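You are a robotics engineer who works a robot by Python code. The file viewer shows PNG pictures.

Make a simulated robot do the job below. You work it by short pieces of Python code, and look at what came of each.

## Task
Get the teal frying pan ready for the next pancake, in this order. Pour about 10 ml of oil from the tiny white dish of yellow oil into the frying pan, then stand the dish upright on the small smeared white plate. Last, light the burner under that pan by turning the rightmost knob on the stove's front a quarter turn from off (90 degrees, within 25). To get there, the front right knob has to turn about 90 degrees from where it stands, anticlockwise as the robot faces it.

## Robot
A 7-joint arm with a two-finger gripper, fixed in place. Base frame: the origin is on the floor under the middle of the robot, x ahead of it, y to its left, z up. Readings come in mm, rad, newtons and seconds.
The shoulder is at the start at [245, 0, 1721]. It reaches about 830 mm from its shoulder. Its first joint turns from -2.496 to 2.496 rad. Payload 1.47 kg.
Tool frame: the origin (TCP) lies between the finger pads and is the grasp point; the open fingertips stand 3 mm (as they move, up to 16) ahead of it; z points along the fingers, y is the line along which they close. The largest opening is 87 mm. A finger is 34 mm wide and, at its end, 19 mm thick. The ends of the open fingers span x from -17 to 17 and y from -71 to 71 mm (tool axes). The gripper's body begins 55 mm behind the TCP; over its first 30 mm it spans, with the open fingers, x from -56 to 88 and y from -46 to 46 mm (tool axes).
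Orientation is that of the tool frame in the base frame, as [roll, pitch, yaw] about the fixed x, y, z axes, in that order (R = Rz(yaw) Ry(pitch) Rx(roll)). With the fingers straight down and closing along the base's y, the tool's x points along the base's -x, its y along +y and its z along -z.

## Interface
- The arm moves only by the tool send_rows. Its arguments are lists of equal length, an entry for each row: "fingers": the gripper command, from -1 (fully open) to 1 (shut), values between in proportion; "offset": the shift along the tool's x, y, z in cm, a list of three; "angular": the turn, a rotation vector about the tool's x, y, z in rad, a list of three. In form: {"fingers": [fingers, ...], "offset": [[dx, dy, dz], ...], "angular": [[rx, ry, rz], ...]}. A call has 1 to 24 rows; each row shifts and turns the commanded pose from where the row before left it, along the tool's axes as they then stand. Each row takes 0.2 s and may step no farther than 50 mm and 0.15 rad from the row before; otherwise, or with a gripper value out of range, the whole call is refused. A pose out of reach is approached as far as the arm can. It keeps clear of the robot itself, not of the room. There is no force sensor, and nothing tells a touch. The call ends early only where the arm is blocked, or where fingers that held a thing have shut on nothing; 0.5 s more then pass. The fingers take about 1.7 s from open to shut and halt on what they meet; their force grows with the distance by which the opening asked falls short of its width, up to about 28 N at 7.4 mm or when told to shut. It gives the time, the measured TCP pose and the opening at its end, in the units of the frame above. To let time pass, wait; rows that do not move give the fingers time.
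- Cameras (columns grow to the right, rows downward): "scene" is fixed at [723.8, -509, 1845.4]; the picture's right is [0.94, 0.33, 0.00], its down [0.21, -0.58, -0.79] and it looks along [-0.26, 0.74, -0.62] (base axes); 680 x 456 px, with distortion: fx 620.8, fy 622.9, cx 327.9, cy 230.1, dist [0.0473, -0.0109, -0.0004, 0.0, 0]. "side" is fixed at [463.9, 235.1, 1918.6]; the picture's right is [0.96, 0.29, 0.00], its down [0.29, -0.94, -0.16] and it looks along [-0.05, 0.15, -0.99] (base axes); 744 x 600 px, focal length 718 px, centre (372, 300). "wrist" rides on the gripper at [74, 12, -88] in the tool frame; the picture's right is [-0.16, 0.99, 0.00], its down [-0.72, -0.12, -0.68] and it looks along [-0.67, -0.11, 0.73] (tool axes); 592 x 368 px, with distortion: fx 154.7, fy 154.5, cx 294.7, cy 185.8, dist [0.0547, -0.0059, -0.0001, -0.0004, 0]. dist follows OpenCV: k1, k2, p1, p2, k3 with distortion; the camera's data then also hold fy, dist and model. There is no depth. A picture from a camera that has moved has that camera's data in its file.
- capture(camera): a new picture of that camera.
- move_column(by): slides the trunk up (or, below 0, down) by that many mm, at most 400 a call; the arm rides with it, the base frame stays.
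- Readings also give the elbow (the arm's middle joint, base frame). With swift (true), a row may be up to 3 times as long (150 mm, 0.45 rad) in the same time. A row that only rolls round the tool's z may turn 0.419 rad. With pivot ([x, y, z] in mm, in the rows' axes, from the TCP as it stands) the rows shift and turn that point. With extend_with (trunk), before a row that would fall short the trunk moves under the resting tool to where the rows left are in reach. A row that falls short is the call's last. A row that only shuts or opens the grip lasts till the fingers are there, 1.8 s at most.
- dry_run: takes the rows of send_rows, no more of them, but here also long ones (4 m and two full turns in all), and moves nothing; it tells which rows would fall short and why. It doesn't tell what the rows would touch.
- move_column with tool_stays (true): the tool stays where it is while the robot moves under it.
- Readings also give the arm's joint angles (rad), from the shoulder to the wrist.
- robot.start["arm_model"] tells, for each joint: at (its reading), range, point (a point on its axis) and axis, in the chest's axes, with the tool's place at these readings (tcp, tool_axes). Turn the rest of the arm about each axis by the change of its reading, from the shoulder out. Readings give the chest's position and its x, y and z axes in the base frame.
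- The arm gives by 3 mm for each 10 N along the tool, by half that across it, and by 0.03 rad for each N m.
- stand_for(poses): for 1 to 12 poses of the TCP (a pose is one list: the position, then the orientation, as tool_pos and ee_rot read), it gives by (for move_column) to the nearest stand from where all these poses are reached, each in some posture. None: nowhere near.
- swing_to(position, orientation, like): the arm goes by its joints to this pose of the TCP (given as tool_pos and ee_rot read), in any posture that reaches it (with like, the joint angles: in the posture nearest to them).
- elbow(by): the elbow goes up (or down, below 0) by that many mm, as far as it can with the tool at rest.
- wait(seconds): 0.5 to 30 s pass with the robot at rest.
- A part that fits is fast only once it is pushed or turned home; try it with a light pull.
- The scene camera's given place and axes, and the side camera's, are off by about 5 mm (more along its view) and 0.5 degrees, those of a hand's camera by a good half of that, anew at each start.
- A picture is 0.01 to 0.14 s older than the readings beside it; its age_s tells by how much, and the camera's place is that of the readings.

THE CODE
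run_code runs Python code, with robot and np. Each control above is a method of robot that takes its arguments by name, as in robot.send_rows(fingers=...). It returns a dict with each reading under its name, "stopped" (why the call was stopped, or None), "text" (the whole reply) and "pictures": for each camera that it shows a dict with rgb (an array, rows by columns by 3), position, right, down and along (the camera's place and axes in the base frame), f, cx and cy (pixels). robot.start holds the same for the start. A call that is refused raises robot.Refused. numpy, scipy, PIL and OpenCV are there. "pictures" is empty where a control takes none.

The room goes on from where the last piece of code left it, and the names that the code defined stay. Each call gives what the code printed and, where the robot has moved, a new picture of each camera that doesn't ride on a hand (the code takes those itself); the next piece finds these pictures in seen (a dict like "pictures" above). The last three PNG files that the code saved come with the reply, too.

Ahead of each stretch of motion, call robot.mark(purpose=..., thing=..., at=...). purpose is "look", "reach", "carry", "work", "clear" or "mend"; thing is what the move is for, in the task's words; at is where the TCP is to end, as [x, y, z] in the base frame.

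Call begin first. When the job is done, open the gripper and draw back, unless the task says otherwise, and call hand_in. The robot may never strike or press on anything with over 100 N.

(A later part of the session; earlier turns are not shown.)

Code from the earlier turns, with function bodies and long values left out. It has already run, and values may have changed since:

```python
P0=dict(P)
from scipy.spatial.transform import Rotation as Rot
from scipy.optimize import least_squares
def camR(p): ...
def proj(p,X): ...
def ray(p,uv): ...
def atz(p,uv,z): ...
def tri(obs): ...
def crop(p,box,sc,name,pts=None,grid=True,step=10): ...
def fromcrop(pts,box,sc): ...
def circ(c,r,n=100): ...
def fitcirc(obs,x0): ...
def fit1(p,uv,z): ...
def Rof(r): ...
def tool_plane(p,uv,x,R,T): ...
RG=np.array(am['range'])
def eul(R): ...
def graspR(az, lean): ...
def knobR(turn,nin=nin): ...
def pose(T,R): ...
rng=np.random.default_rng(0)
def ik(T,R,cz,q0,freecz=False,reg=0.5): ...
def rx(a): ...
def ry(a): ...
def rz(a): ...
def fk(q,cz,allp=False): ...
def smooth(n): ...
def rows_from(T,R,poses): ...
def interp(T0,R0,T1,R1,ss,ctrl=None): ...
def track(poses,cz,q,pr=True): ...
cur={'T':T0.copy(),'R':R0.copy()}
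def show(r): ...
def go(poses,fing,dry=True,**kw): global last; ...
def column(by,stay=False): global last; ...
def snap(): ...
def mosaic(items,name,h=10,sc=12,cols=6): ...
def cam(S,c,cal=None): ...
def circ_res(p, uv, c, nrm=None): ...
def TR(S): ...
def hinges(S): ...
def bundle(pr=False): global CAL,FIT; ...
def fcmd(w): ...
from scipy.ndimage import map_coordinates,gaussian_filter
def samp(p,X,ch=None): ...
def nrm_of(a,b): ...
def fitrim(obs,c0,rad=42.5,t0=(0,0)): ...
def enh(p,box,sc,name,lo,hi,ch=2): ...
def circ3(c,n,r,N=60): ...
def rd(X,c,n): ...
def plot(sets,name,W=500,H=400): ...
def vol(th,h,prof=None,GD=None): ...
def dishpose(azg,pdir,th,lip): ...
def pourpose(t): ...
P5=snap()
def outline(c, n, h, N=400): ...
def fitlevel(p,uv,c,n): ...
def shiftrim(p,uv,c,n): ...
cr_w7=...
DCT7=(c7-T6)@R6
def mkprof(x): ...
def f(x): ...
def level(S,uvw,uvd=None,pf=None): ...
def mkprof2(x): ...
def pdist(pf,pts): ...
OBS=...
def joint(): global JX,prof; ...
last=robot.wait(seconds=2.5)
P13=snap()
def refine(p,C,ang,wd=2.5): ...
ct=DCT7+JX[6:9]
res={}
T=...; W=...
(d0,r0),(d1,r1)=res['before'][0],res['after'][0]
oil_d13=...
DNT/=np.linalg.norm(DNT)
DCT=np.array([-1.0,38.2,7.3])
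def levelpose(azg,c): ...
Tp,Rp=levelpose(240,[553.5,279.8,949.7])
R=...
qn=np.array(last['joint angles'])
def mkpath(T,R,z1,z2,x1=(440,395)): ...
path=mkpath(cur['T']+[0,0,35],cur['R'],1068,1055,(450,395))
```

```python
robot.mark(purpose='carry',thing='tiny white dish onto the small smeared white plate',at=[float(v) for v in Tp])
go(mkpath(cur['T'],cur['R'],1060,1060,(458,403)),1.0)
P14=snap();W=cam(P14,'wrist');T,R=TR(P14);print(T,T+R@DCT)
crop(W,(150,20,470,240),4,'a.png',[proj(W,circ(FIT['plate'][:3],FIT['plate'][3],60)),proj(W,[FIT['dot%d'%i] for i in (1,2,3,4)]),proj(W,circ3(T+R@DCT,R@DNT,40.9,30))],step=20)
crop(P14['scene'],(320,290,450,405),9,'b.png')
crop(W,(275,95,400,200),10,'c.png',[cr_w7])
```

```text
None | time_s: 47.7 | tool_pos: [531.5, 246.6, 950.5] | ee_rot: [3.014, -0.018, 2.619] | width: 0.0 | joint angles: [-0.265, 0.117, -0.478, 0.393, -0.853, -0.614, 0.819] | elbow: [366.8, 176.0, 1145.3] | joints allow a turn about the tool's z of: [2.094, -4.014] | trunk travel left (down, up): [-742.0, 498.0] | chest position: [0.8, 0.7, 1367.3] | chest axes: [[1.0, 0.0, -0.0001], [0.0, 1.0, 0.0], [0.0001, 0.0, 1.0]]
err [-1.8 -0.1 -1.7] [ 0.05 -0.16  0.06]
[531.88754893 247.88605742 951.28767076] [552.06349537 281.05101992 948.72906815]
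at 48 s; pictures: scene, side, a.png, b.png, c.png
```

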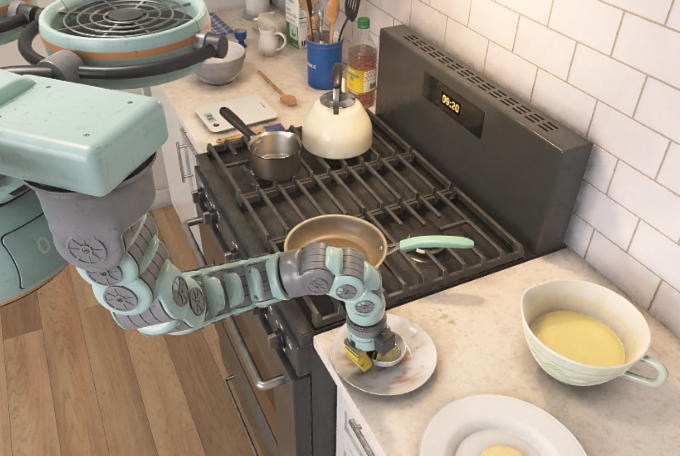

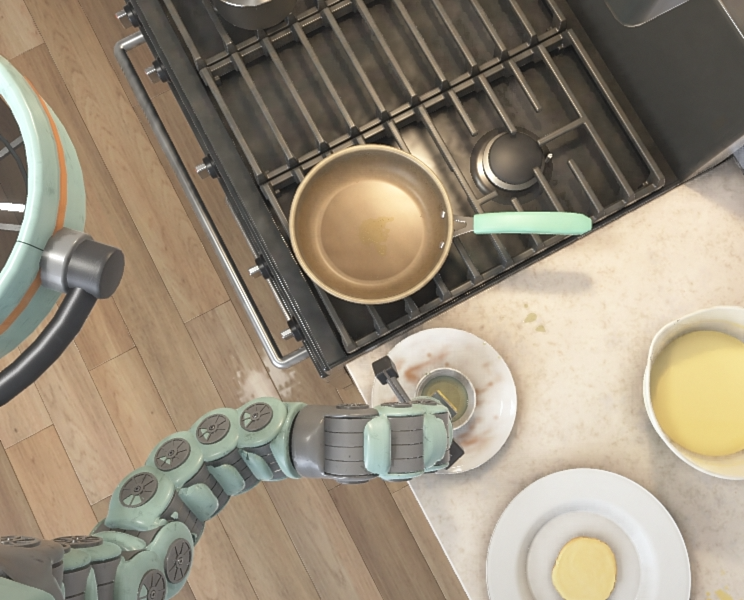

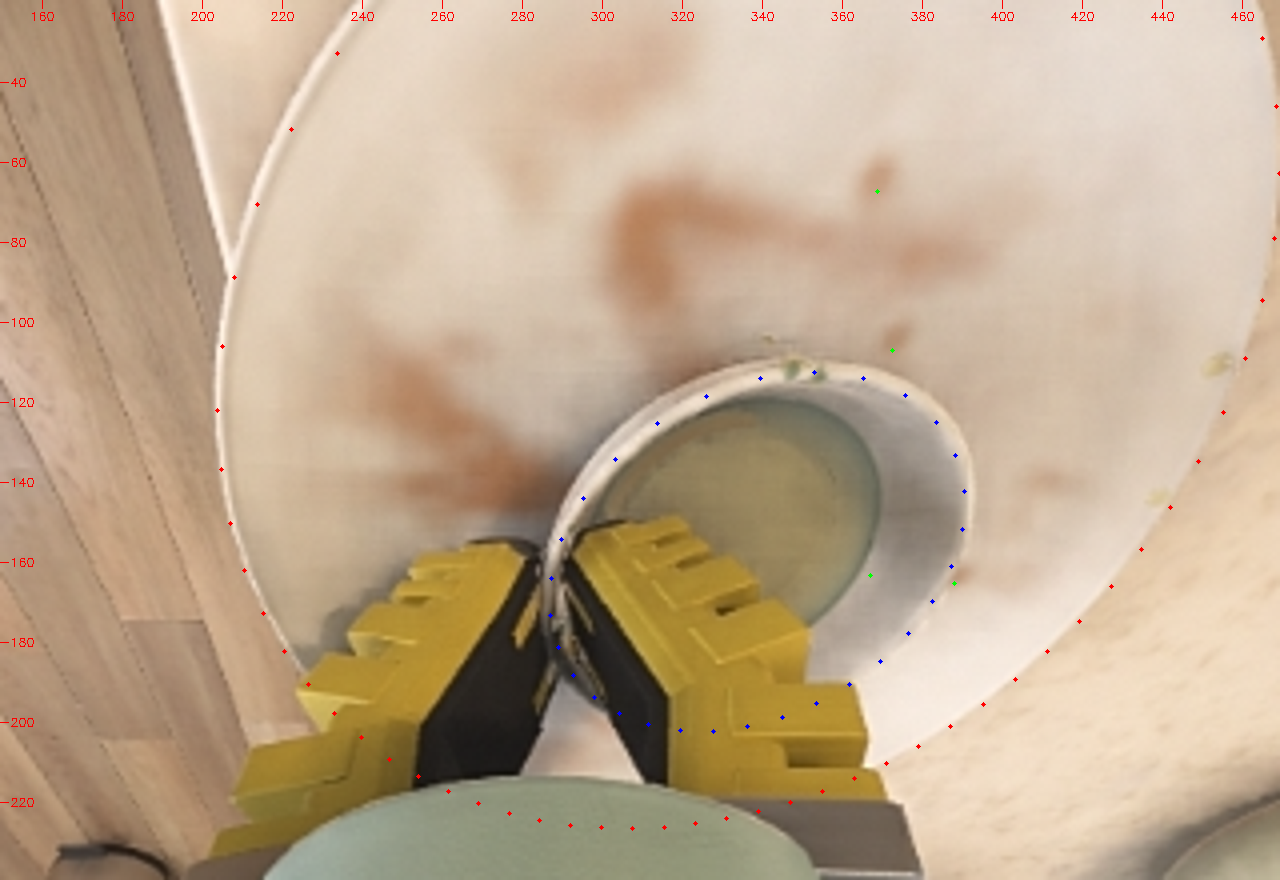

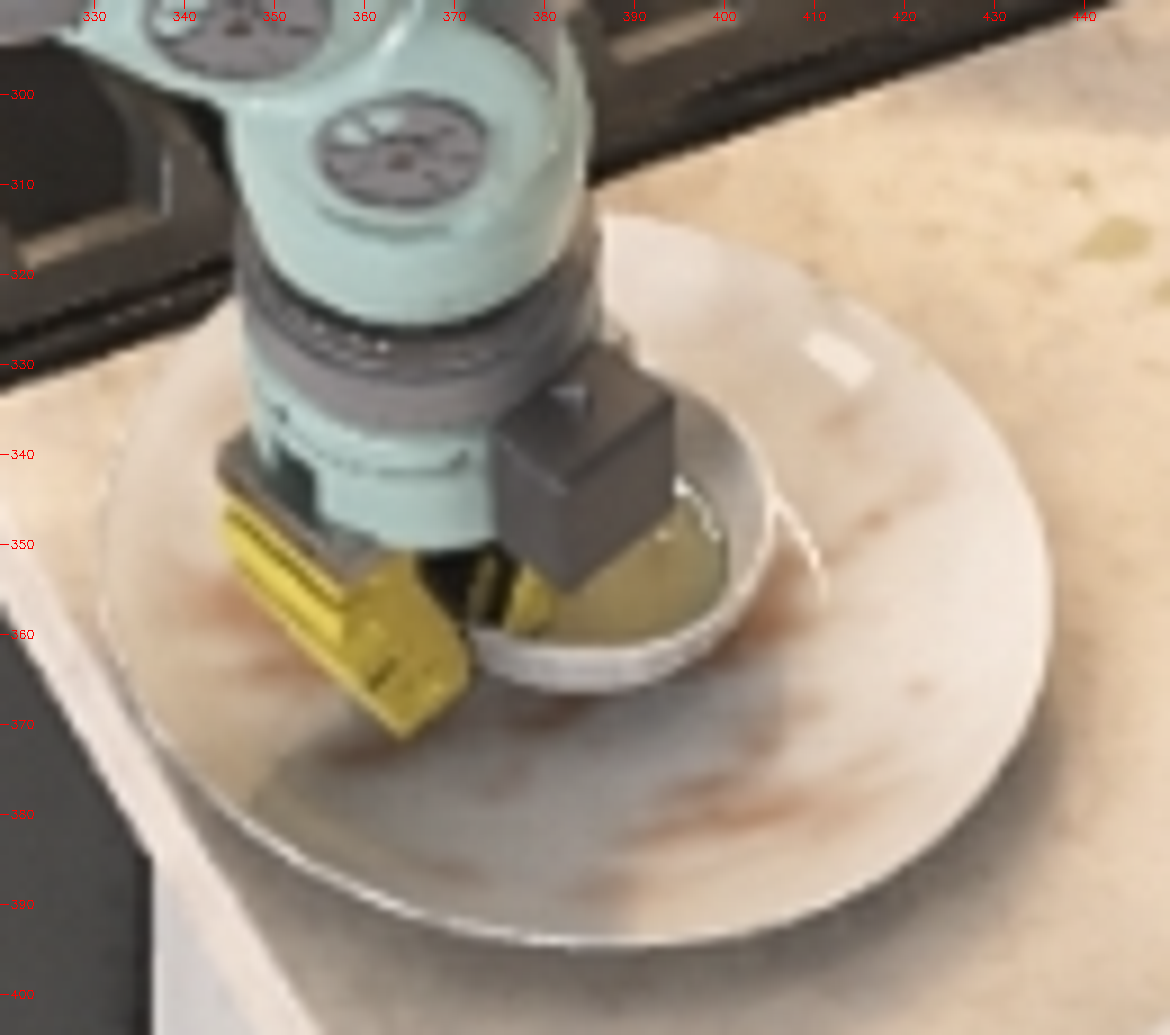

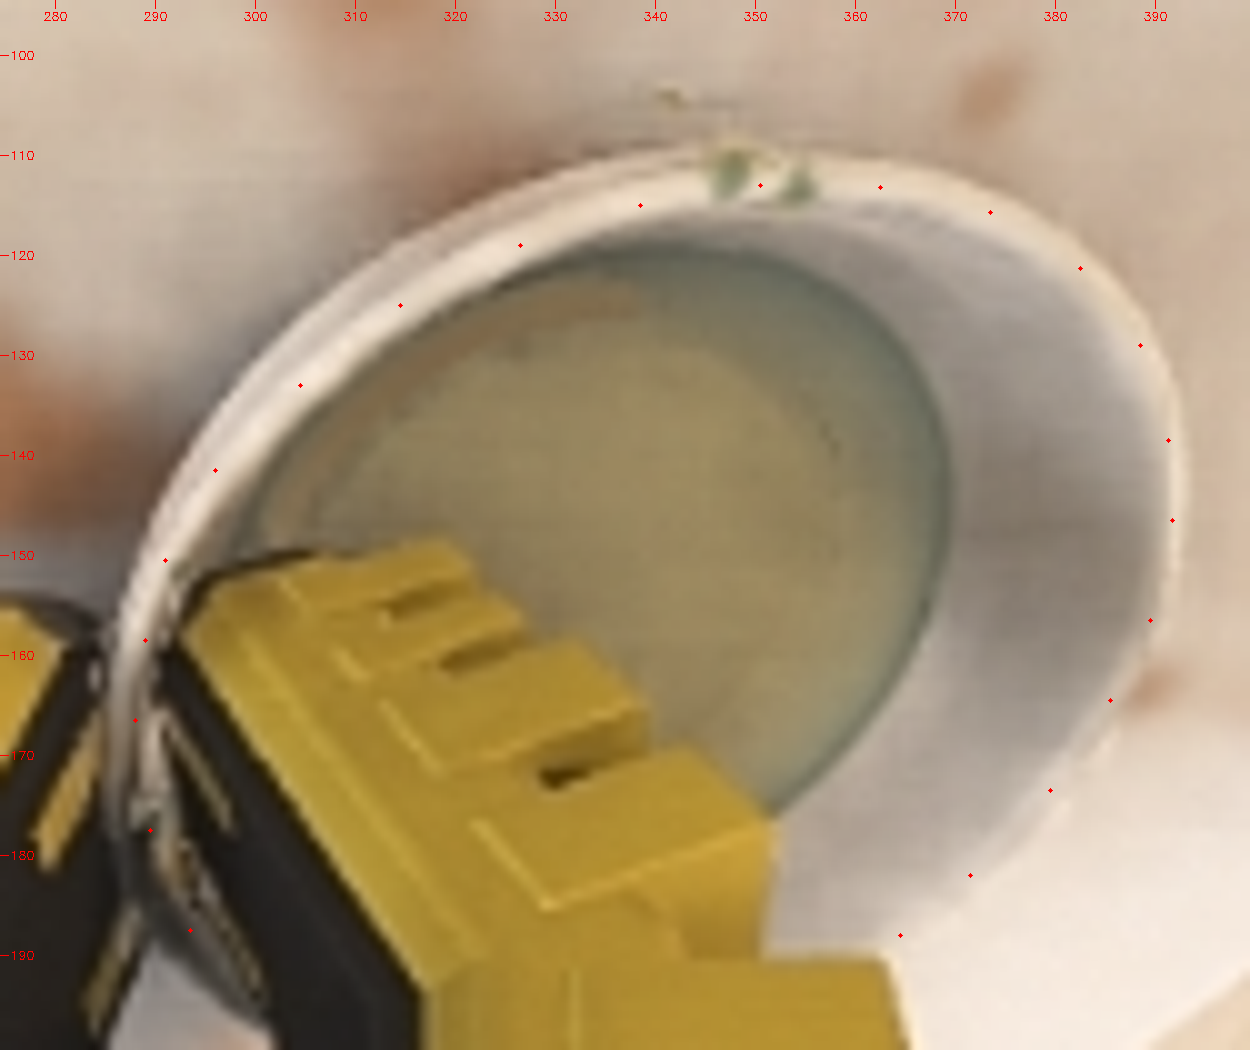

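```python
dots=np.array([FIT['dot1'],FIT['dot2'],FIT['dot4']]);uvd=np.r_[fromcrop([(877,178)],(150,20),4),fromcrop([(992,100),(1148,693)],(275,95),10)]
plw=fromcrop([(345,8),(290,95),(250,195),(222,310),(215,420),(228,530),(262,615),(295,668),(1272,60),(1277,180),(1250,320),(1210,420),(1120,570),(1000,685),(900,752)],(150,20),4)
r=least_squares(lambda d:np.r_[(proj(W,dots+d)-uvd).ravel(),circ_res(W,plw,FIT['plate']+np.r_[d,0])],np.zeros(3));print(r.x,r.fun.std())
print('crest above plate floor',(T+R@DCT)[2]-(919.7+r.x[2]))
S,D=cam(P14,'scene'),cam(P14,'side')
crop(D,(405,355,490,440),12,'a.png',[proj(D,circ(T+R@DCT,40.9,30))])
crop(S,(355,325,420,380),16,'b.png',[proj(S,circ(T+R@DCT,40.9,30))])
```

```text
[-1.64282962  0.71076332 -0.86120354] 0.6701578006660177
crest above plate floor 29.890271690442432
at 48 s; pictures: a.png, b.png
```

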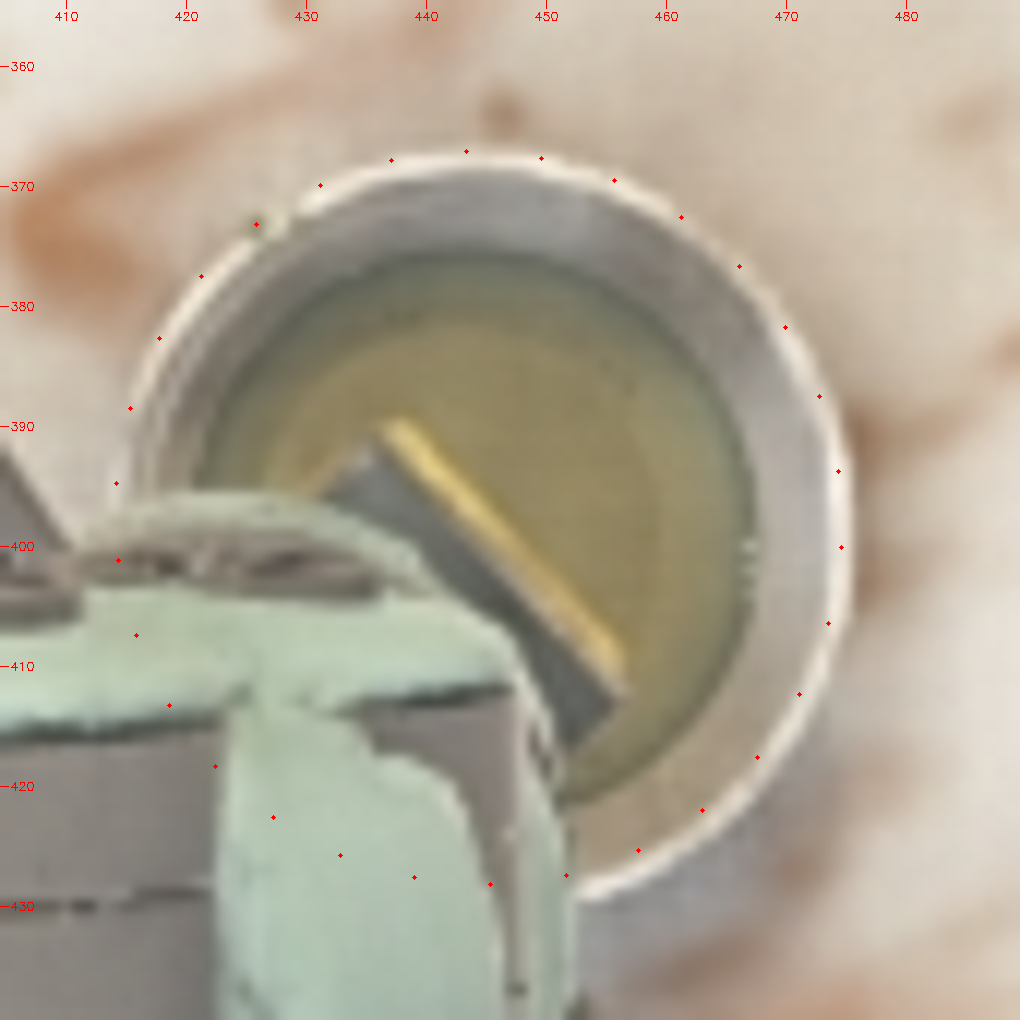

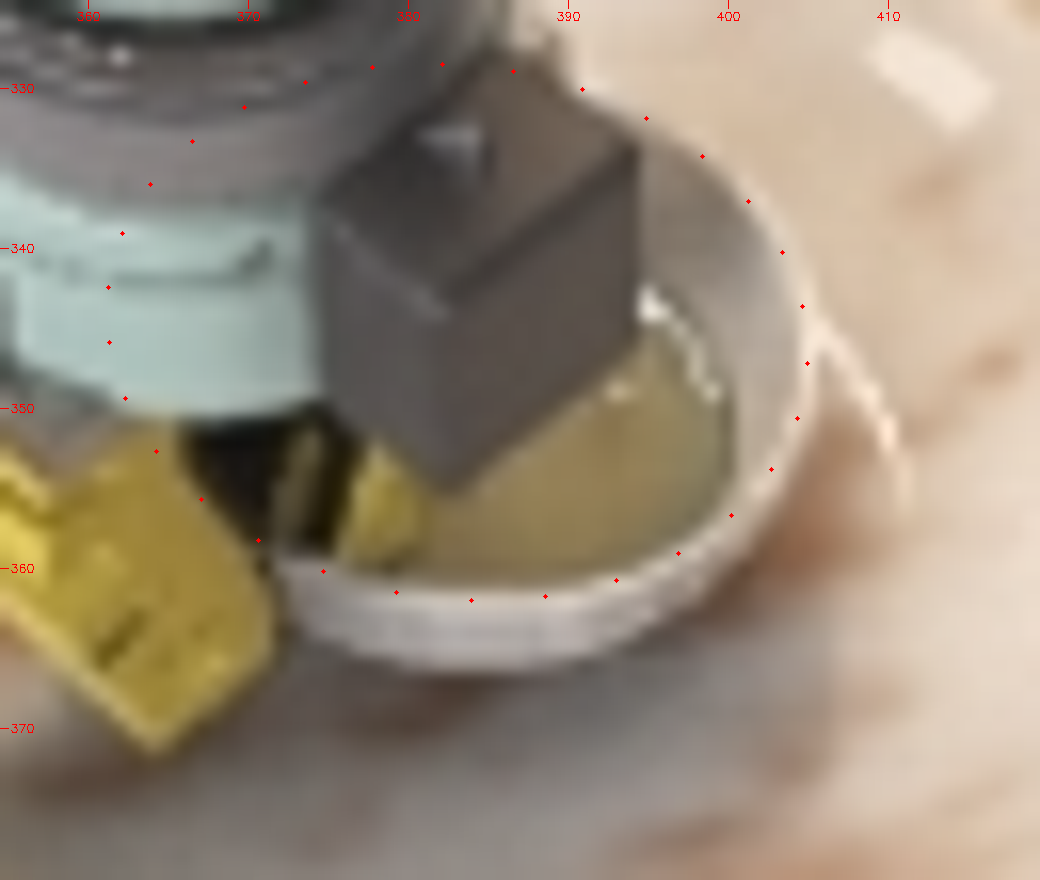

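```python
D0,S0=cam(P14,'side'),cam(P14,'scene')
X=atz(D0,[(345,366),(468,599),(733,153)],914.4);print(np.degrees(np.arctan2(*(X[1]-X[0])[1::-1]))+90,np.degrees(np.arctan2(*(X[2]-X[0])[1::-1])))
mosaic([(D0,(122,15)),(D0,(153,72)),(D0,(203,168)),(D0,(256,270)),(D0,(288,333)),(cam(P0,'scene'),(275,339))],'a.png',h=16,sc=14,cols=3)
nin=np.array([np.cos(np.radians(45)),np.sin(np.radians(45)),0])
Tk=np.array([304,307.5,836.])
for cz in [1367,1300,1250,1200,1150]:
    sols=[]
    for k in range(14):
        q,e=ik(Tk,knobR(0,nin),cz,rng.uniform(RG[:,0],RG[:,1])*.7,reg=.05)
        if e<.5: sols.append(q)
    print(cz,len(sols))
    for q in sorted(sols,key=lambda q:q[2])[:8]:
        pts=fk(q,cz,True)[2];print('  ',q.round(2),'elbow',pts[8].round(),'min r',np.hypot(pts[:,0],pts[:,1]).min().round())
print(robot.stand_for(poses=[pose(Tk,knobR(0,nin)),pose(Tk,knobR(90,nin)),pose(Tk-60*nin,knobR(0,nin))])['text'])
```

```text
45.14867302253521 45.805383357722135
1367 0
1300 10
   [-0.64 -0.1  -0.28  0.15 -0.31  0.4   2.7 ] elbow [138.  58. 962.] min r 150.0
   [-0.54 -0.12 -0.28  0.15 -0.43  0.39  2.74] elbow [134.  61. 964.] min r 145.0
   [-1.22 -0.03 -0.24  0.16  0.36  0.42  2.51] elbow [160.  45. 951.] min r 167.0
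   [-0.   -0.2  -0.23  0.18 -1.04  0.41  3.  ] elbow [113.  89. 976.] min r 133.0
   [ 0.05 -0.21 -0.22  0.18  2.04 -0.41 -0.11] elbow [111.  92. 977.] min r 133.0
   [-1.52 -0.01 -0.19  0.18 -2.45 -0.43 -0.71] elbow [172.  41. 946.] min r 175.0
   [-1.55 -0.01 -0.18  0.18  0.72  0.43  2.42] elbow [173.  41. 946.] min r 176.0
   [ 0.41 -0.25 -0.14  0.21  1.74 -0.46  0.04] elbow [107. 119. 986.] min r 148.0
1250 14
   [-0.45 -0.23 -0.38  0.28 -0.92  0.32  3.  ] elbow [ 91.  71. 955.] min r 100.0
   [-0.77 -0.17 -0.38  0.28 -0.47  0.3   2.75] elbow [106.  47. 942.] min r 110.0
   [-0.78 -0.17 -0.38  0.28  2.69 -0.3  -0.4 ] elbow [107.  47. 942.] min r 111.0
   [-0.98 -0.14 -0.36  0.28 -0.15  0.3   2.58] elbow [118.  36. 934.] min r 124.0
   [ 0.   -0.31 -0.32  0.31 -1.4   0.39 -3.  ] elbow [ 80. 111. 971.] min r 108.0
   [-1.55 -0.07 -0.24  0.3  -2.47 -0.35 -0.94] elbow [159.  16. 912.] min r 160.0
   [ 0.38 -0.35 -0.21  0.34  1.55 -0.45  0.28] elbow [ 82. 143. 980.] min r 136.0
   [-1.69 -0.06 -0.2   0.31  0.85  0.37  2.13] elbow [171.  14. 907.] min r 169.0
1200 7
   [-0.56 -0.3  -0.57  0.36  1.8  -0.31  0.03] elbow [ 75.  83. 954.] min r 84.0
   [-0.7  -0.27 -0.56  0.36  2.02 -0.28 -0.1 ] elbow [ 79.  68. 945.] min r 84.0
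   [-0.8  -0.24 -0.55  0.36  2.19 -0.27 -0.19] elbow [ 82.  58. 939.] min r 85.0
   [-0.96 -0.21 -0.52  0.36  2.49 -0.25 -0.37] elbow [ 90.  43. 928.] min r 91.0
   [ 0.05 -0.41 -0.5   0.41  1.27 -0.45  0.32] elbow [ 78. 147. 978.] min r 112.0
   [-1.32 -0.14 -0.43  0.38  0.09  0.25  2.32] elbow [116.  18. 902.] min r 117.0
   [-1.42 -0.13 -0.4   0.38  0.29  0.26  2.2 ] elbow [125.  12. 896.] min r 125.0
1150 10
   [-1.41 -0.18 -0.63  0.44  2.77 -0.2  -0.69] elbow [ 95.  24. 900.] min r 98.0
   [-1.41 -0.18 -0.63  0.44  2.77 -0.2  -0.69] elbow [ 95.  24. 900.] min r 98.0
   [-1.41 -0.18 -0.63  0.44  2.77 -0.2  -0.69] elbow [ 95.  24. 900.] min r 98.0
   [-1.41 -0.18 -0.63  0.44  2.77 -0.2  -0.69] elbow [ 95.  24. 900.] min r 98.0
   [-1.41 -0.18 -0.63  0.44  2.77 -0.2  -0.69] elbow [ 95.  24. 900.] min r 98.0
   [-1.73 -0.12 -0.43  0.47  0.59  0.24  1.82] elbow [130.   2. 860.] min r 130.0
   [-1.75 -0.12 -0.41  0.47 -2.49 -0.25 -1.36] elbow [133.   1. 857.] min r 133.0
   [-1.77 -0.12 -0.39  0.47 -2.43 -0.26 -1.39] elbow [137.  -0. 854.] min r 137.0
by: -200.0
at 48 s; pictures: scene, side, a.png
```

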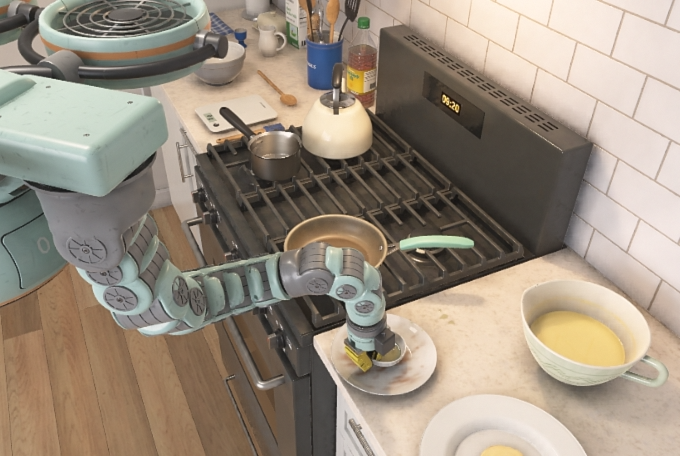

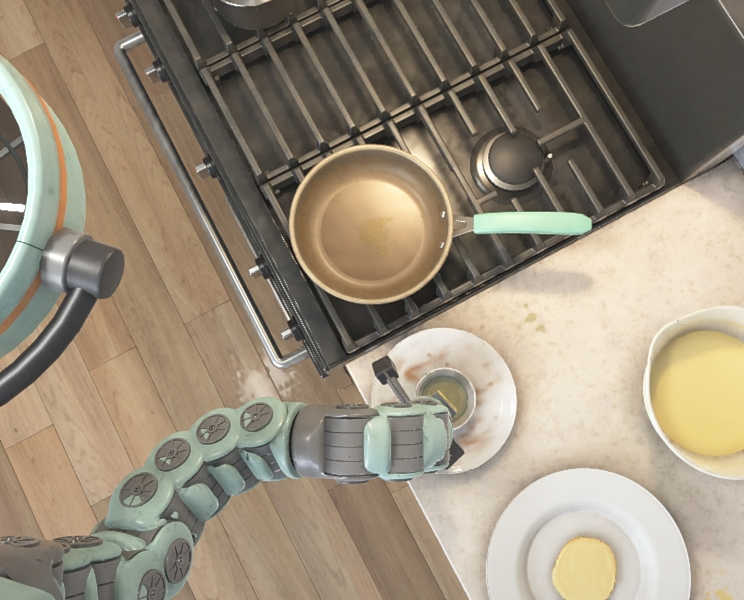

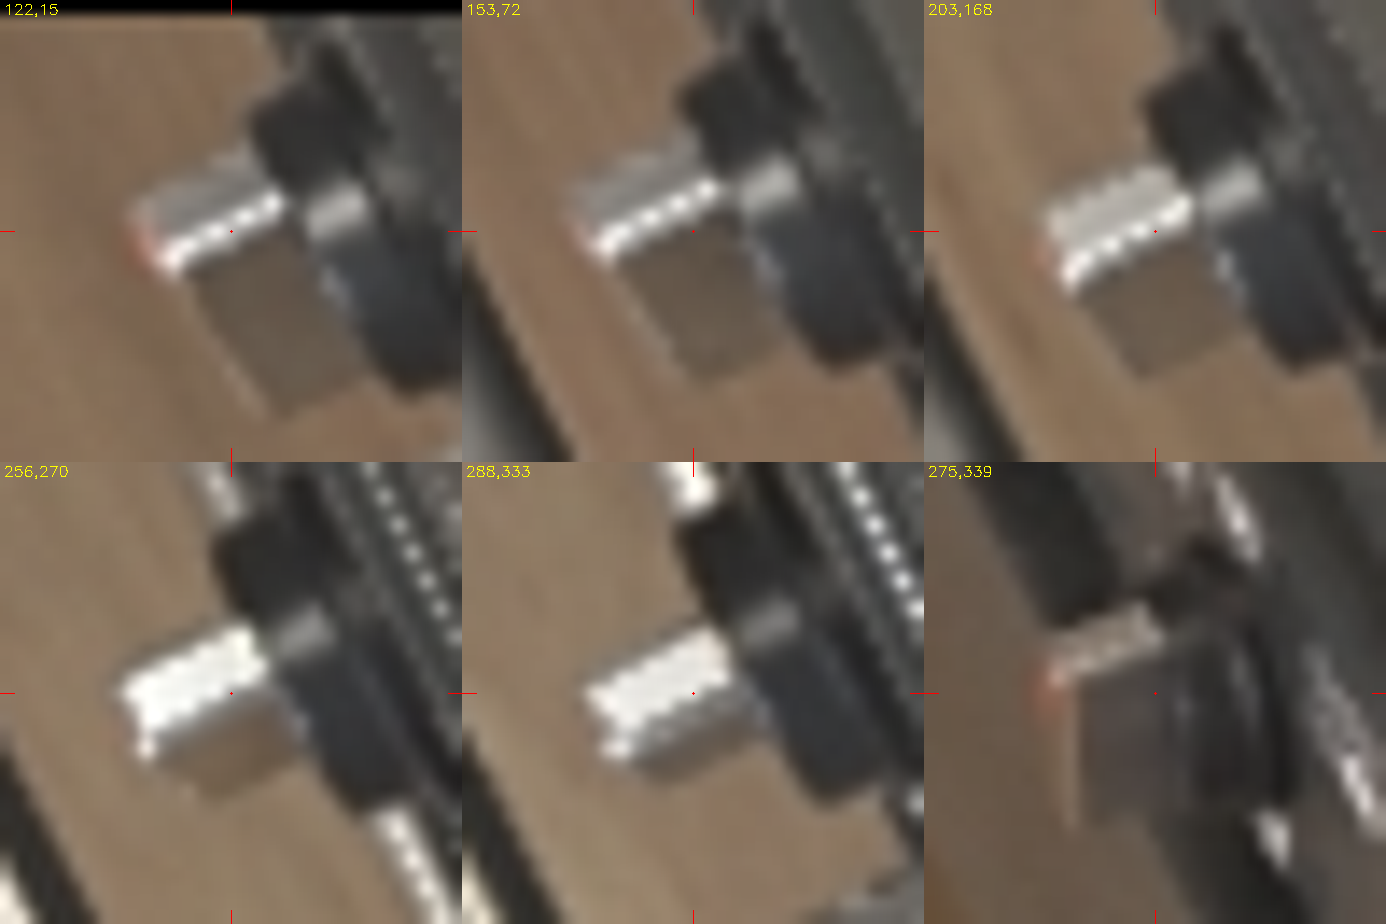

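```python
a=np.radians(45.2);nin=np.array([np.cos(a),np.sin(a),0]);lft=np.array([-np.sin(a),np.cos(a),0])
def mz(tile,c,px): return np.array(c)+(np.array(px)-np.array([tile%3*462+231,tile//3*462+231]))/14
tips=[mz(0,(122,15),(148,240)),mz(1,(153,72),(585,230)),mz(2,(203,168),(1055,252)),mz(3,(256,270),(132,722)),mz(4,(288,333),(598,725))]
X=atz(D0,tips,851.5);print(X.round(1),(X@nin).round(1),(X@lft).round(1))
print('bar back',atz(D0,[mz(4,(288,333),(728,660))],851.5)@np.c_[nin,lft],'skirt',atz(D0,[mz(4,(288,333),(675,535)),mz(4,(288,333),(822,805))],835)@np.c_[nin,lft])
Sc=cam(P0,'scene');v=ray(Sc,[mz(5,(275,339),p) for p in [(1066,690),(1076,828),(1168,645),(1182,790)]]);o_=Sc['position']
Y=o_+v*(((X[4]@lft-4.5)-o_@lft)/(v@lft))[:,None];print(np.c_[Y@nin,Y[:,2]].round(1))
qn=np.array(last['joint angles'])
Tk=np.array([304,307.5,835.])
for cz in [1300,1280,1250,1200]:
    dz=1367-cz
    Tpk=Tk-38*nin+[0,0,dz]
    p1=interp(cur['T'],cur['R'],cur['T']+[-4,-7,35],cur['R'],[.5,1])
    p2=interp(p1[-1][0],cur['R'],Tpk,knobR(0,nin),np.arange(1,17)/16,ctrl=[[490,210,1030],[330,190,1000]])
    p3=[(Tk+[0,0,dz],knobR(t,nin)) for t in [0,23,46,69,92]]
    off,ang=rows_from(cur['T'],cur['R'],p1+p2+p3)
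    print(cz,robot.dry_run(fingers=[.4]*23,offset=off,angular=ang)['text'])
    if cz==1280: track(p1+p2+p3,1367,qn)
```

```text
[[-115.8  718.1  851.5]
 [ -37.9  640.7  851.5]
 [  92.4  511.2  851.5]
 [ 223.3  380.9  851.5]
 [ 300.5  303.3  851.5]] [427.9 427.9 427.8 427.6 426.9] [588.1 478.4 294.6 109.9   0.4]
bar back [[442.45767729   0.09547038]] skirt [[442.90248688  17.58403859]
 [443.49619247 -16.35639586]]
[[427.3 850.3]
 [427.2 819.5]
 [443.8 852.4]
 [444.5 819.7]]
1300 would fall short: row 7, 8, 9, 10, 11, 12, 13, 14, 15, 16, 17, 18, 19, 20, 21, 22, 23 (row 7: joint 3, 4, 6 at its end (1 is at the shoulder); short by 13.0 mm and 0.105 rad; another posture of the arm reaches the last pose; with extend_with the robot looks for a place from which the rows are in reach)
1280 would fall short: row 7, 8, 9, 10, 11, 12, 13, 14, 15, 16, 17, 18, 19, 20, 21, 22, 23 (row 7: joint 3, 4, 6 at its end (1 is at the shoulder); short by 13.0 mm and 0.105 rad; another posture of the arm reaches the last pose; with extend_with the robot looks for a place from which the rows are in reach)
[531. 243. 970.] 0.0 [-0.29  0.12 -0.5   0.41 -0.91 -0.64  0.78] elbow [ 366.  180. 1158.] low 1150.0
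[529. 240. 987.] 0.0 [-0.32  0.13 -0.52  0.43 -0.98 -0.66  0.74] elbow [ 364.  184. 1169.] low 1158.0
[521. 234. 994.] 0.0 [-0.34  0.11 -0.55  0.48 -0.99 -0.66  0.7 ] elbow [ 353.  179. 1173.] low 1160.0
[ 509.  229. 1000.] 0.0 [-0.37  0.09 -0.58  0.53 -1.   -0.66  0.67] elbow [ 341.  174. 1177.] low 1163.0
[ 496.  225. 1004.] 0.0 [-0.43  0.07 -0.61  0.58 -0.99 -0.67  0.65] elbow [ 327.  168. 1179.] low 1166.0
[ 481.  221. 1006.] 0.0 [-0.51  0.04 -0.63  0.63 -0.93 -0.67  0.64] elbow [ 311.  161. 1178.] low 1166.0
[ 464.  218. 1007.] 11.7 [-0.49  0.01 -0.63  0.65 -0.79 -0.68  0.7 ] elbow [ 304.  150. 1167.] low 1161.0
[ 446.  216. 1006.] 1.4 [-0.23 -0.06  0.37  0.65  1.17 -0.48  2.09] elbow [ 341.  -51. 1105.] low 1101.0
[ 427.  215. 1004.] 7.9 [-0.18 -0.1   0.42  0.65  1.21 -0.4   2.09] elbow [ 311.  -68. 1101.] low 1101.0
[ 408.  215. 1000.] 9.0 [-0.16 -0.17  0.33  0.65  1.12 -0.37  1.96] elbow [ 259.  -63. 1084.] low 1084.0
[389. 217. 995.] 3.8 [-0.21 -0.23  0.24  0.65  1.01 -0.33  1.88] elbow [ 210.  -56. 1077.] low 1077.0
[370. 220. 988.] 0.0 [-0.46 -0.27  0.15  0.63  0.87 -0.24  1.93] elbow [ 185.  -67. 1077.] low 1077.0
[351. 225. 980.] 0.0 [-0.98 -0.29 -0.13  0.59  0.64 -0.15  1.88] elbow [ 162.  -71. 1075.] low 1060.0
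[333. 232. 971.] 0.0 [-1.34 -0.28 -0.26  0.55  0.62 -0.01  1.84] elbow [ 160.  -79. 1074.] low 1036.0
[317. 241. 961.] 0.0 [-1.52 -0.24 -0.28  0.49  0.57  0.11  1.96] elbow [ 163.  -76. 1063.] low 1011.0
[302. 252. 949.] 0.0 [-1.56 -0.2  -0.28  0.41  0.53  0.22  2.1 ] elbow [ 158.  -59. 1050.] low 986.0
[288. 265. 936.] 0.0 [-1.54 -0.14 -0.27  0.33  0.51  0.31  2.23] elbow [ 151.  -31. 1037.] low 960.0
[277. 281. 922.] 0.0 [-1.49 -0.07 -0.26  0.23  0.53  0.42  2.37] elbow [ 147.    8. 1025.] low 936.0
[304. 308. 922.] 0.0 [-1.43 -0.05 -0.23  0.23  0.56  0.39  2.37] elbow [ 162.   30. 1020.] low 935.0
[304. 308. 922.] 0.0 [-1.38 -0.05 -0.24  0.22  0.5   0.38  1.99] elbow [ 159.   31. 1022.] low 935.0
[304. 308. 922.] 0.0 [-1.32 -0.06 -0.25  0.22  0.43  0.38  1.61] elbow [ 156.   32. 1023.] low 935.0
[304. 308. 922.] 0.0 [-1.26 -0.06 -0.26  0.22  0.36  0.37  1.24] elbow [ 153.   33. 1024.] low 935.0
[304. 308. 922.] 0.0 [-1.2  -0.07 -0.27  0.22  0.28  0.37  0.86] elbow [ 150.   34. 1026.] low 935.0
1250 would fall short: row 7, 8, 9, 10, 11, 12, 13, 14, 15, 16, 17, 18, 19, 20, 21, 22, 23 (row 7: joint 3, 4, 6 at its end (1 is at the shoulder); short by 13.0 mm and 0.105 rad; another posture of the arm reaches the last pose; with extend_with the robot looks for a place from which the rows are in reach)
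1200 would fall short: row 7, 8, 9, 10, 11, 12, 13, 14, 15, 16, 17, 18, 19, 20, 21, 22, 23 (row 7: joint 3, 4, 6 at its end (1 is at the shoulder); short by 14.0 mm and 0.105 rad; another posture of the arm reaches the last pose; with extend_with the robot looks for a place from which the rows are in reach)
at 48 s; pictures: scene, side
```

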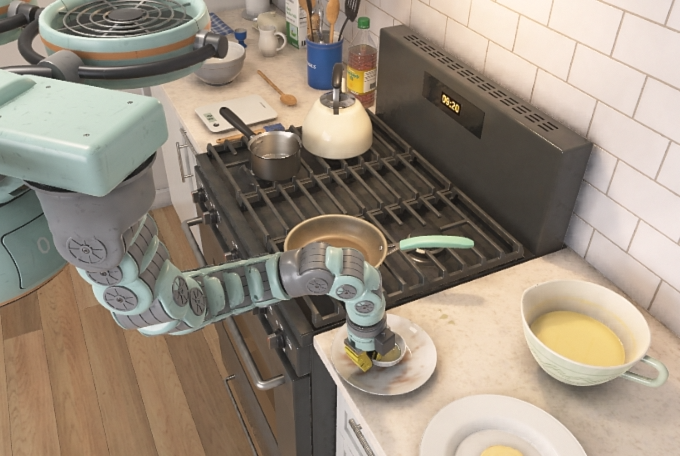

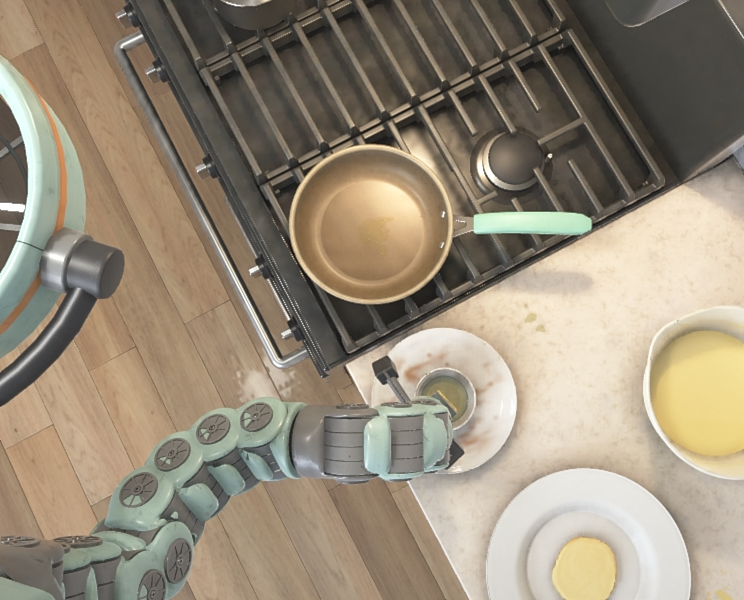

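```python
UV=np.c_[nin,lft,[0,0,1.]]
KN=np.array([427.4,0.3,835.3])   # knob tip centre in stove axes
BOX=[([491,-2000,0],[2000,-88,915]),([489,-294,900],[689,-94,935]),([546,-237,900],[632,-151,950]),([453,-82,0],[2000,680,922]),([493,-70,0],[2000,680,958]),([427,-20,815],[460,620,855]),([382,-32,722],[460,620,752]),([500,-55,950],[720,170,995])]
BL=np.array([b[0] for b in BOX],float);BH=np.array([b[1] for b in BOX],float)
HS=np.array([[0,24,-4,24],[0,-24,-4,24],[0,28,-32,24],[0,-28,-32,24],[0,0,-75,48],[78,12,-92,24],[-42,0,-85,24]],float)
ARAD=np.array([80,70,68,66,64,62,60,58,56,52,52,52,50,44,44.])
def clear(q,cz):
    t,R,pts=fk(q,cz,True);X=np.r_[pts,t+HS[:,:3]@R.T]@UV;rad=np.r_[ARAD,HS[:,3]]
    d=np.maximum(BL[None]-X[:,None],X[:,None]-BH[None]);sd=np.linalg.norm(np.clip(d,0,None),axis=2)+np.minimum(d.max(2),0)
    return t,R,sd.min(1)-rad,pts
MULT=np.array([1,3,2,4,1,3,1.])
Tl=cur['T']+[-4,-7,34];ql,_=ik(Tl,cur['R'],1367,qn,reg=1)
def plan(cz,qe0,N=12):
    dz=1367-cz;Te=UV@(KN+[-36,0,dz]);Re=knobR(0,nin)
    qe,e=ik(Te,Re,1367,qe0,reg=.3)
    Q0=ql+np.outer(np.arange(1,N+1)/N,qe-ql)
    from scipy.sparse import lil_matrix
    def f(x):
        Q=np.r_[[ql],x.reshape(N,7)];F=[clear(q,1367) for q in Q];out=[]
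        for i in range(1,N+1):
            t,R,c,pts=F[i];need=min(32,12+8*i)
            lim=np.minimum(Q[i]-RG[:,0],RG[:,1]-Q[i])*MULT
            out.append(np.r_[(Q[i]-Q[i-1])*MULT*50,(t-F[i-1][0])*.8,Rot.from_matrix(F[i-1][1].T@R).as_rotvec()*130,np.clip(need-c,0,None)*5,np.clip(min(.35,.1*i)-lim,0,None)*150])
        out.append(np.r_[(t-Te)*20,Rot.from_matrix(Re.T@R).as_rotvec()*4000])
        return np.concatenate(out)
    m=7+3+3+22+7;Sp=lil_matrix((m*N+6,7*N))
    for i in range(N): Sp[i*m:(i+1)*m,max(0,i-1)*7:(i+1)*7]=1
    Sp[-6:,-7:]=1
    r=least_squares(f,Q0.ravel(),jac_sparsity=Sp,max_nfev=150)
    Q=np.r_[[ql],r.x.reshape(N,7)]
    for q in Q:
        t,R,c,pts=clear(q,1367);print(t.round(),R[:,2].round(2),q.round(2),'clear',c.min().round(),np.argmin(c),'elbow',pts[8].round())
    return Q,Te,Re
PL={}
for cz in [1290]:
  for nm,qe0 in [('A',[-1.5,-.07,-.26,.23,-2.5,-.42,-.7]),('B',[-1.,-.1,-.3,.23,0,.42,2.5]),('C',[0.4,-.3,-.15,.25,1.7,-.46,0.1])]:
    Q,Te,Re=plan(cz,np.array(qe0));PL[nm]=Q
    pp=[(Tl,cur['R'])]+[fk(q,1367) for q in Q[1:-1]]+[(Te,Re)]+[(Te+38*nin,knobR(t,nin)) for t in [0,23,46,69,92]]
    off,ang=rows_from(cur['T'],cur['R'],pp)
    print(nm,cz,robot.dry_run(fingers=[.4]*len(pp),offset=off,angular=ang)['text'])
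```

```text
[529. 240. 986.] [ 0.05  0.12 -0.99] [-0.32  0.13 -0.51  0.43 -0.98 -0.66  0.74] clear 19.0 15 elbow [ 364.  183. 1168.]
[509. 237. 992.] [ 0.16 -0.08 -0.98] [-0.53  0.13 -0.51  0.44 -1.24 -0.64  0.57] clear 22.0 15 elbow [ 324.  204. 1169.]
[ 488.  234. 1000.] [ 0.32 -0.24 -0.92] [-0.73  0.12 -0.51  0.44 -1.47 -0.62  0.42] clear 28.0 15 elbow [ 279.  212. 1163.]
[ 469.  232. 1001.] [ 0.49 -0.33 -0.81] [-0.91  0.1  -0.48  0.42 -1.64 -0.59  0.32] clear 34.0 15 elbow [ 237.  206. 1146.]
[ 448.  230. 1004.] [ 0.65 -0.37 -0.66] [-1.06  0.08 -0.46  0.41 -1.79 -0.57  0.23] clear 32.0 15 elbow [ 201.  190. 1128.]
[ 425.  228. 1001.] [ 0.78 -0.36 -0.51] [-1.18  0.05 -0.44  0.38 -1.92 -0.57  0.15] clear 32.0 19 elbow [ 172.  167. 1109.]
[404. 231. 995.] [ 0.89 -0.29 -0.36] [-1.27  0.03 -0.41  0.35 -2.01 -0.56  0.07] clear 35.0 21 elbow [ 154.  142. 1089.]
[382. 234. 988.] [ 0.96 -0.16 -0.21] [-1.36  0.01 -0.38  0.31 -2.1  -0.56 -0.03] clear 32.0 15 elbow [ 141.  114. 1072.]
[360. 239. 978.] [ 1.    0.01 -0.1 ] [-1.43 -0.01 -0.35  0.28 -2.19 -0.56 -0.14] clear 32.0 15 elbow [ 135.   86. 1056.]
[340. 248. 964.] [ 0.98  0.2  -0.02] [-1.48 -0.02 -0.32  0.25 -2.26 -0.54 -0.27] clear 32.0 15 elbow [ 136.   62. 1043.]
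[319. 257. 948.] [0.92 0.39 0.03] [-1.53 -0.03 -0.29  0.23 -2.33 -0.52 -0.42] clear 33.0 16 elbow [ 140.   40. 1033.]
[297. 267. 931.] [0.82 0.57 0.03] [-1.58 -0.04 -0.26  0.22 -2.4  -0.49 -0.59] clear 32.0 16 elbow [ 147.   22. 1025.]
[276. 278. 912.] [0.7  0.71 0.  ] [-1.61 -0.05 -0.23  0.21 -2.46 -0.45 -0.77] clear 42.0 16 elbow [ 156.   10. 1019.]
A 1290 every row is in reach
[529. 240. 986.] [ 0.05  0.12 -0.99] [-0.32  0.13 -0.51  0.43 -0.98 -0.66  0.74] clear 19.0 15 elbow [ 364.  183. 1168.]
[518. 262. 996.] [ 0.21  0.28 -0.94] [-0.53  0.08 -0.52  0.52 -0.93 -0.6   0.83] clear 22.0 16 elbow [ 317.  182. 1160.]
[ 504.  280. 1009.] [ 0.38  0.4  -0.83] [-0.76  0.04 -0.51  0.58 -0.83 -0.52  0.99] clear 28.0 16 elbow [ 269.  170. 1147.]
[ 488.  296. 1015.] [ 0.53  0.5  -0.69] [-0.94 -0.02 -0.49  0.59 -0.7  -0.41  1.23] clear 31.0 16 elbow [ 226.  143. 1125.]
[ 470.  292. 1008.] [ 0.64  0.57 -0.52] [-1.01 -0.09 -0.46  0.58 -0.52 -0.26  1.42] clear 32.0 16 elbow [ 192.  101. 1100.]
[ 449.  274. 1009.] [ 0.7   0.61 -0.37] [-1.08 -0.15 -0.46  0.57 -0.39 -0.15  1.55] clear 32.0 16 elbow [ 165.   61. 1091.]
[ 421.  252. 1008.] [ 0.72  0.64 -0.27] [-1.17 -0.2  -0.45  0.56 -0.28 -0.06  1.68] clear 31.0 16 elbow [ 144.   21. 1088.]
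[390. 248. 997.] [ 0.72  0.66 -0.21] [-1.21 -0.22 -0.45  0.52 -0.21  0.04  1.82] clear 32.0 16 elbow [ 129.    1. 1086.]
[361. 251. 986.] [ 0.72  0.67 -0.15] [-1.2  -0.22 -0.44  0.47 -0.18  0.12  1.96] clear 32.0 16 elbow [ 119.   -6. 1081.]
[334. 255. 971.] [ 0.72  0.68 -0.1 ] [-1.15 -0.21 -0.41  0.41 -0.15  0.19  2.12] clear 32.0 16 elbow [ 111.   -8. 1073.]
[312. 261. 951.] [ 0.72  0.69 -0.06] [-1.09 -0.19 -0.37  0.34 -0.11  0.26  2.28] clear 32.0 16 elbow [ 110.   -3. 1060.]
[293. 270. 931.] [ 0.72  0.7  -0.03] [-1.03 -0.16 -0.33  0.27 -0.06  0.33  2.43] clear 35.0 16 elbow [ 115.    7. 1046.]
[276. 278. 912.] [ 0.7   0.71 -0.  ] [-0.98 -0.12 -0.3   0.19 -0.03  0.41  2.6 ] clear 42.0 15 elbow [ 123.   21. 1033.]
B 1290 every row is in reach
[529. 240. 986.] [ 0.05  0.12 -0.99] [-0.32  0.13 -0.51  0.43 -0.98 -0.66  0.74] clear 19.0 15 elbow [ 364.  183. 1168.]
[515. 249. 989.] [ 0.1   0.43 -0.9 ] [-0.41  0.06 -0.44  0.54 -0.57 -0.66  0.76] clear 20.0 16 elbow [ 338.  153. 1138.]
[497. 255. 997.] [ 0.16  0.67 -0.73] [-0.38 -0.02 -0.36  0.59 -0.04 -0.63  0.9 ] clear 27.0 16 elbow [ 309.  110. 1103.]
[ 476.  256. 1005.] [ 0.17  0.83 -0.54] [-0.22 -0.09 -0.29  0.59  0.43 -0.59  0.97] clear 31.0 16 elbow [ 284.   77. 1078.]
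[ 450.  249. 1004.] [ 0.17  0.91 -0.38] [-0.08 -0.14 -0.25  0.57  0.74 -0.57  0.93] clear 31.0 16 elbow [ 253.   59. 1064.]
[424. 243. 994.] [ 0.21  0.94 -0.27] [ 0.05 -0.19 -0.22  0.55  0.94 -0.55  0.84] clear 32.0 16 elbow [ 218.   56. 1057.]
[398. 240. 986.] [ 0.26  0.95 -0.17] [ 0.17 -0.23 -0.18  0.53  1.11 -0.54  0.75] clear 32.0 16 elbow [ 185.   58. 1056.]
[371. 240. 978.] [ 0.33  0.94 -0.09] [ 0.28 -0.26 -0.14  0.5   1.26 -0.53  0.66] clear 32.0 16 elbow [ 154.   65. 1058.]
[349. 245. 965.] [ 0.4   0.91 -0.04] [ 0.37 -0.29 -0.1   0.46  1.38 -0.52  0.55] clear 32.0 16 elbow [ 130.   75. 1061.]
[329. 251. 952.] [0.48 0.88 0.  ] [ 0.44 -0.3  -0.06  0.42  1.49 -0.51  0.45] clear 32.0 15 elbow [ 111.   85. 1063.]
[310. 258. 939.] [0.56 0.83 0.02] [ 0.5  -0.3  -0.04  0.37  1.59 -0.51  0.35] clear 32.0 15 elbow [  97.   94. 1065.]
[293. 268. 925.] [0.63 0.77 0.02] [ 0.55 -0.3  -0.02  0.32  1.66 -0.51  0.25] clear 35.0 15 elbow [  88.  106. 1066.]
[276. 278. 912.] [ 0.7   0.71 -0.  ] [ 0.61 -0.3  -0.01  0.27  1.73 -0.51  0.16] clear 42.0 15 elbow [  81.  117. 1068.]
C 1290 would fall short: row 6, 7, 8, 9, 10, 11, 12, 13, 14, 15, 16, 17, 18 (row 6: the arm would meet the robot's body; short by 18.0 mm and 0.105 rad; another posture of the arm reaches the last pose; with extend_with the robot looks for a place from which the rows are in reach)
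at 48 s; pictures: scene, side
```

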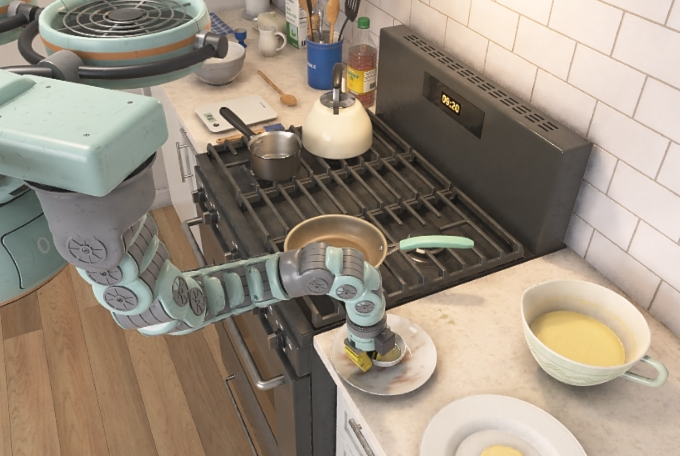

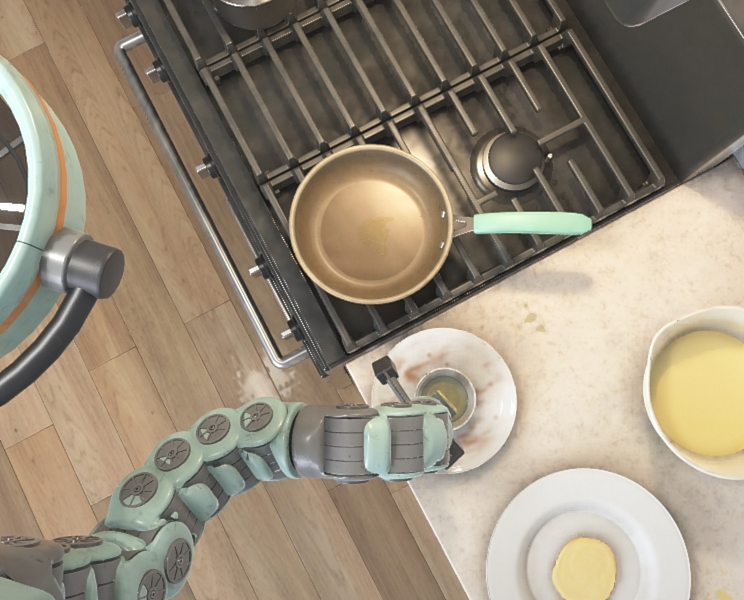

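```python
Tset=cur['T']+[0,0,-1.0]
robot.mark(purpose='carry',thing='tiny white dish onto the small smeared white plate',at=[float(v) for v in Tset])
go([(Tset,cur['R'])],1.0)
robot.mark(purpose='clear',thing='tiny white dish',at=[float(v) for v in Tl])
go([(Tset,cur['R'])],fcmd(20))
P15=snap()
crop(P15['wrist'],(235,85,405,225),7,'a.png',[cr_w7])
crop(P15['scene'],(320,290,450,405),8,'b.png')
```

```text
None | time_s: 48.5 | tool_pos: [533.0, 245.8, 950.0] | ee_rot: [3.012, -0.017, 2.618] | width: 0.0 | joint angles: [-0.264, 0.115, -0.478, 0.393, -0.852, -0.613, 0.82] | elbow: [366.8, 176.0, 1145.3] | joints allow a turn about the tool's z of: [2.094, -4.014] | trunk travel left (down, up): [-742.0, 498.0] | chest position: [0.8, 0.7, 1367.4] | chest axes: [[1.0, 0.0, 0.0], [0.0, 1.0, 0.0], [0.0, 0.0, 1.0]]
err [-0.3 -0.9 -1.2] [ 0.12 -0.27 -0.  ]
None | time_s: 49.6 | tool_pos: [532.6, 247.5, 949.2] | ee_rot: [3.014, -0.017, 2.618] | width: 21.5 | joint angles: [-0.26, 0.117, -0.478, 0.391, -0.848, -0.613, 0.822] | elbow: [367.7, 170.9, 1147.5] | joints allow a turn about the tool's z of: [2.094, -4.014] | trunk travel left (down, up): [-742.0, 498.0] | chest position: [0.8, 0.7, 1367.3] | chest axes: [[1.0, 0.0, 0.0], [0.0, 1.0, 0.0], [0.0, 0.0, 1.0]]
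err [-0.7  0.8 -2. ] [ 0.03 -0.21 -0.  ]
at 50 s; pictures: scene, side, a.png, b.png
```

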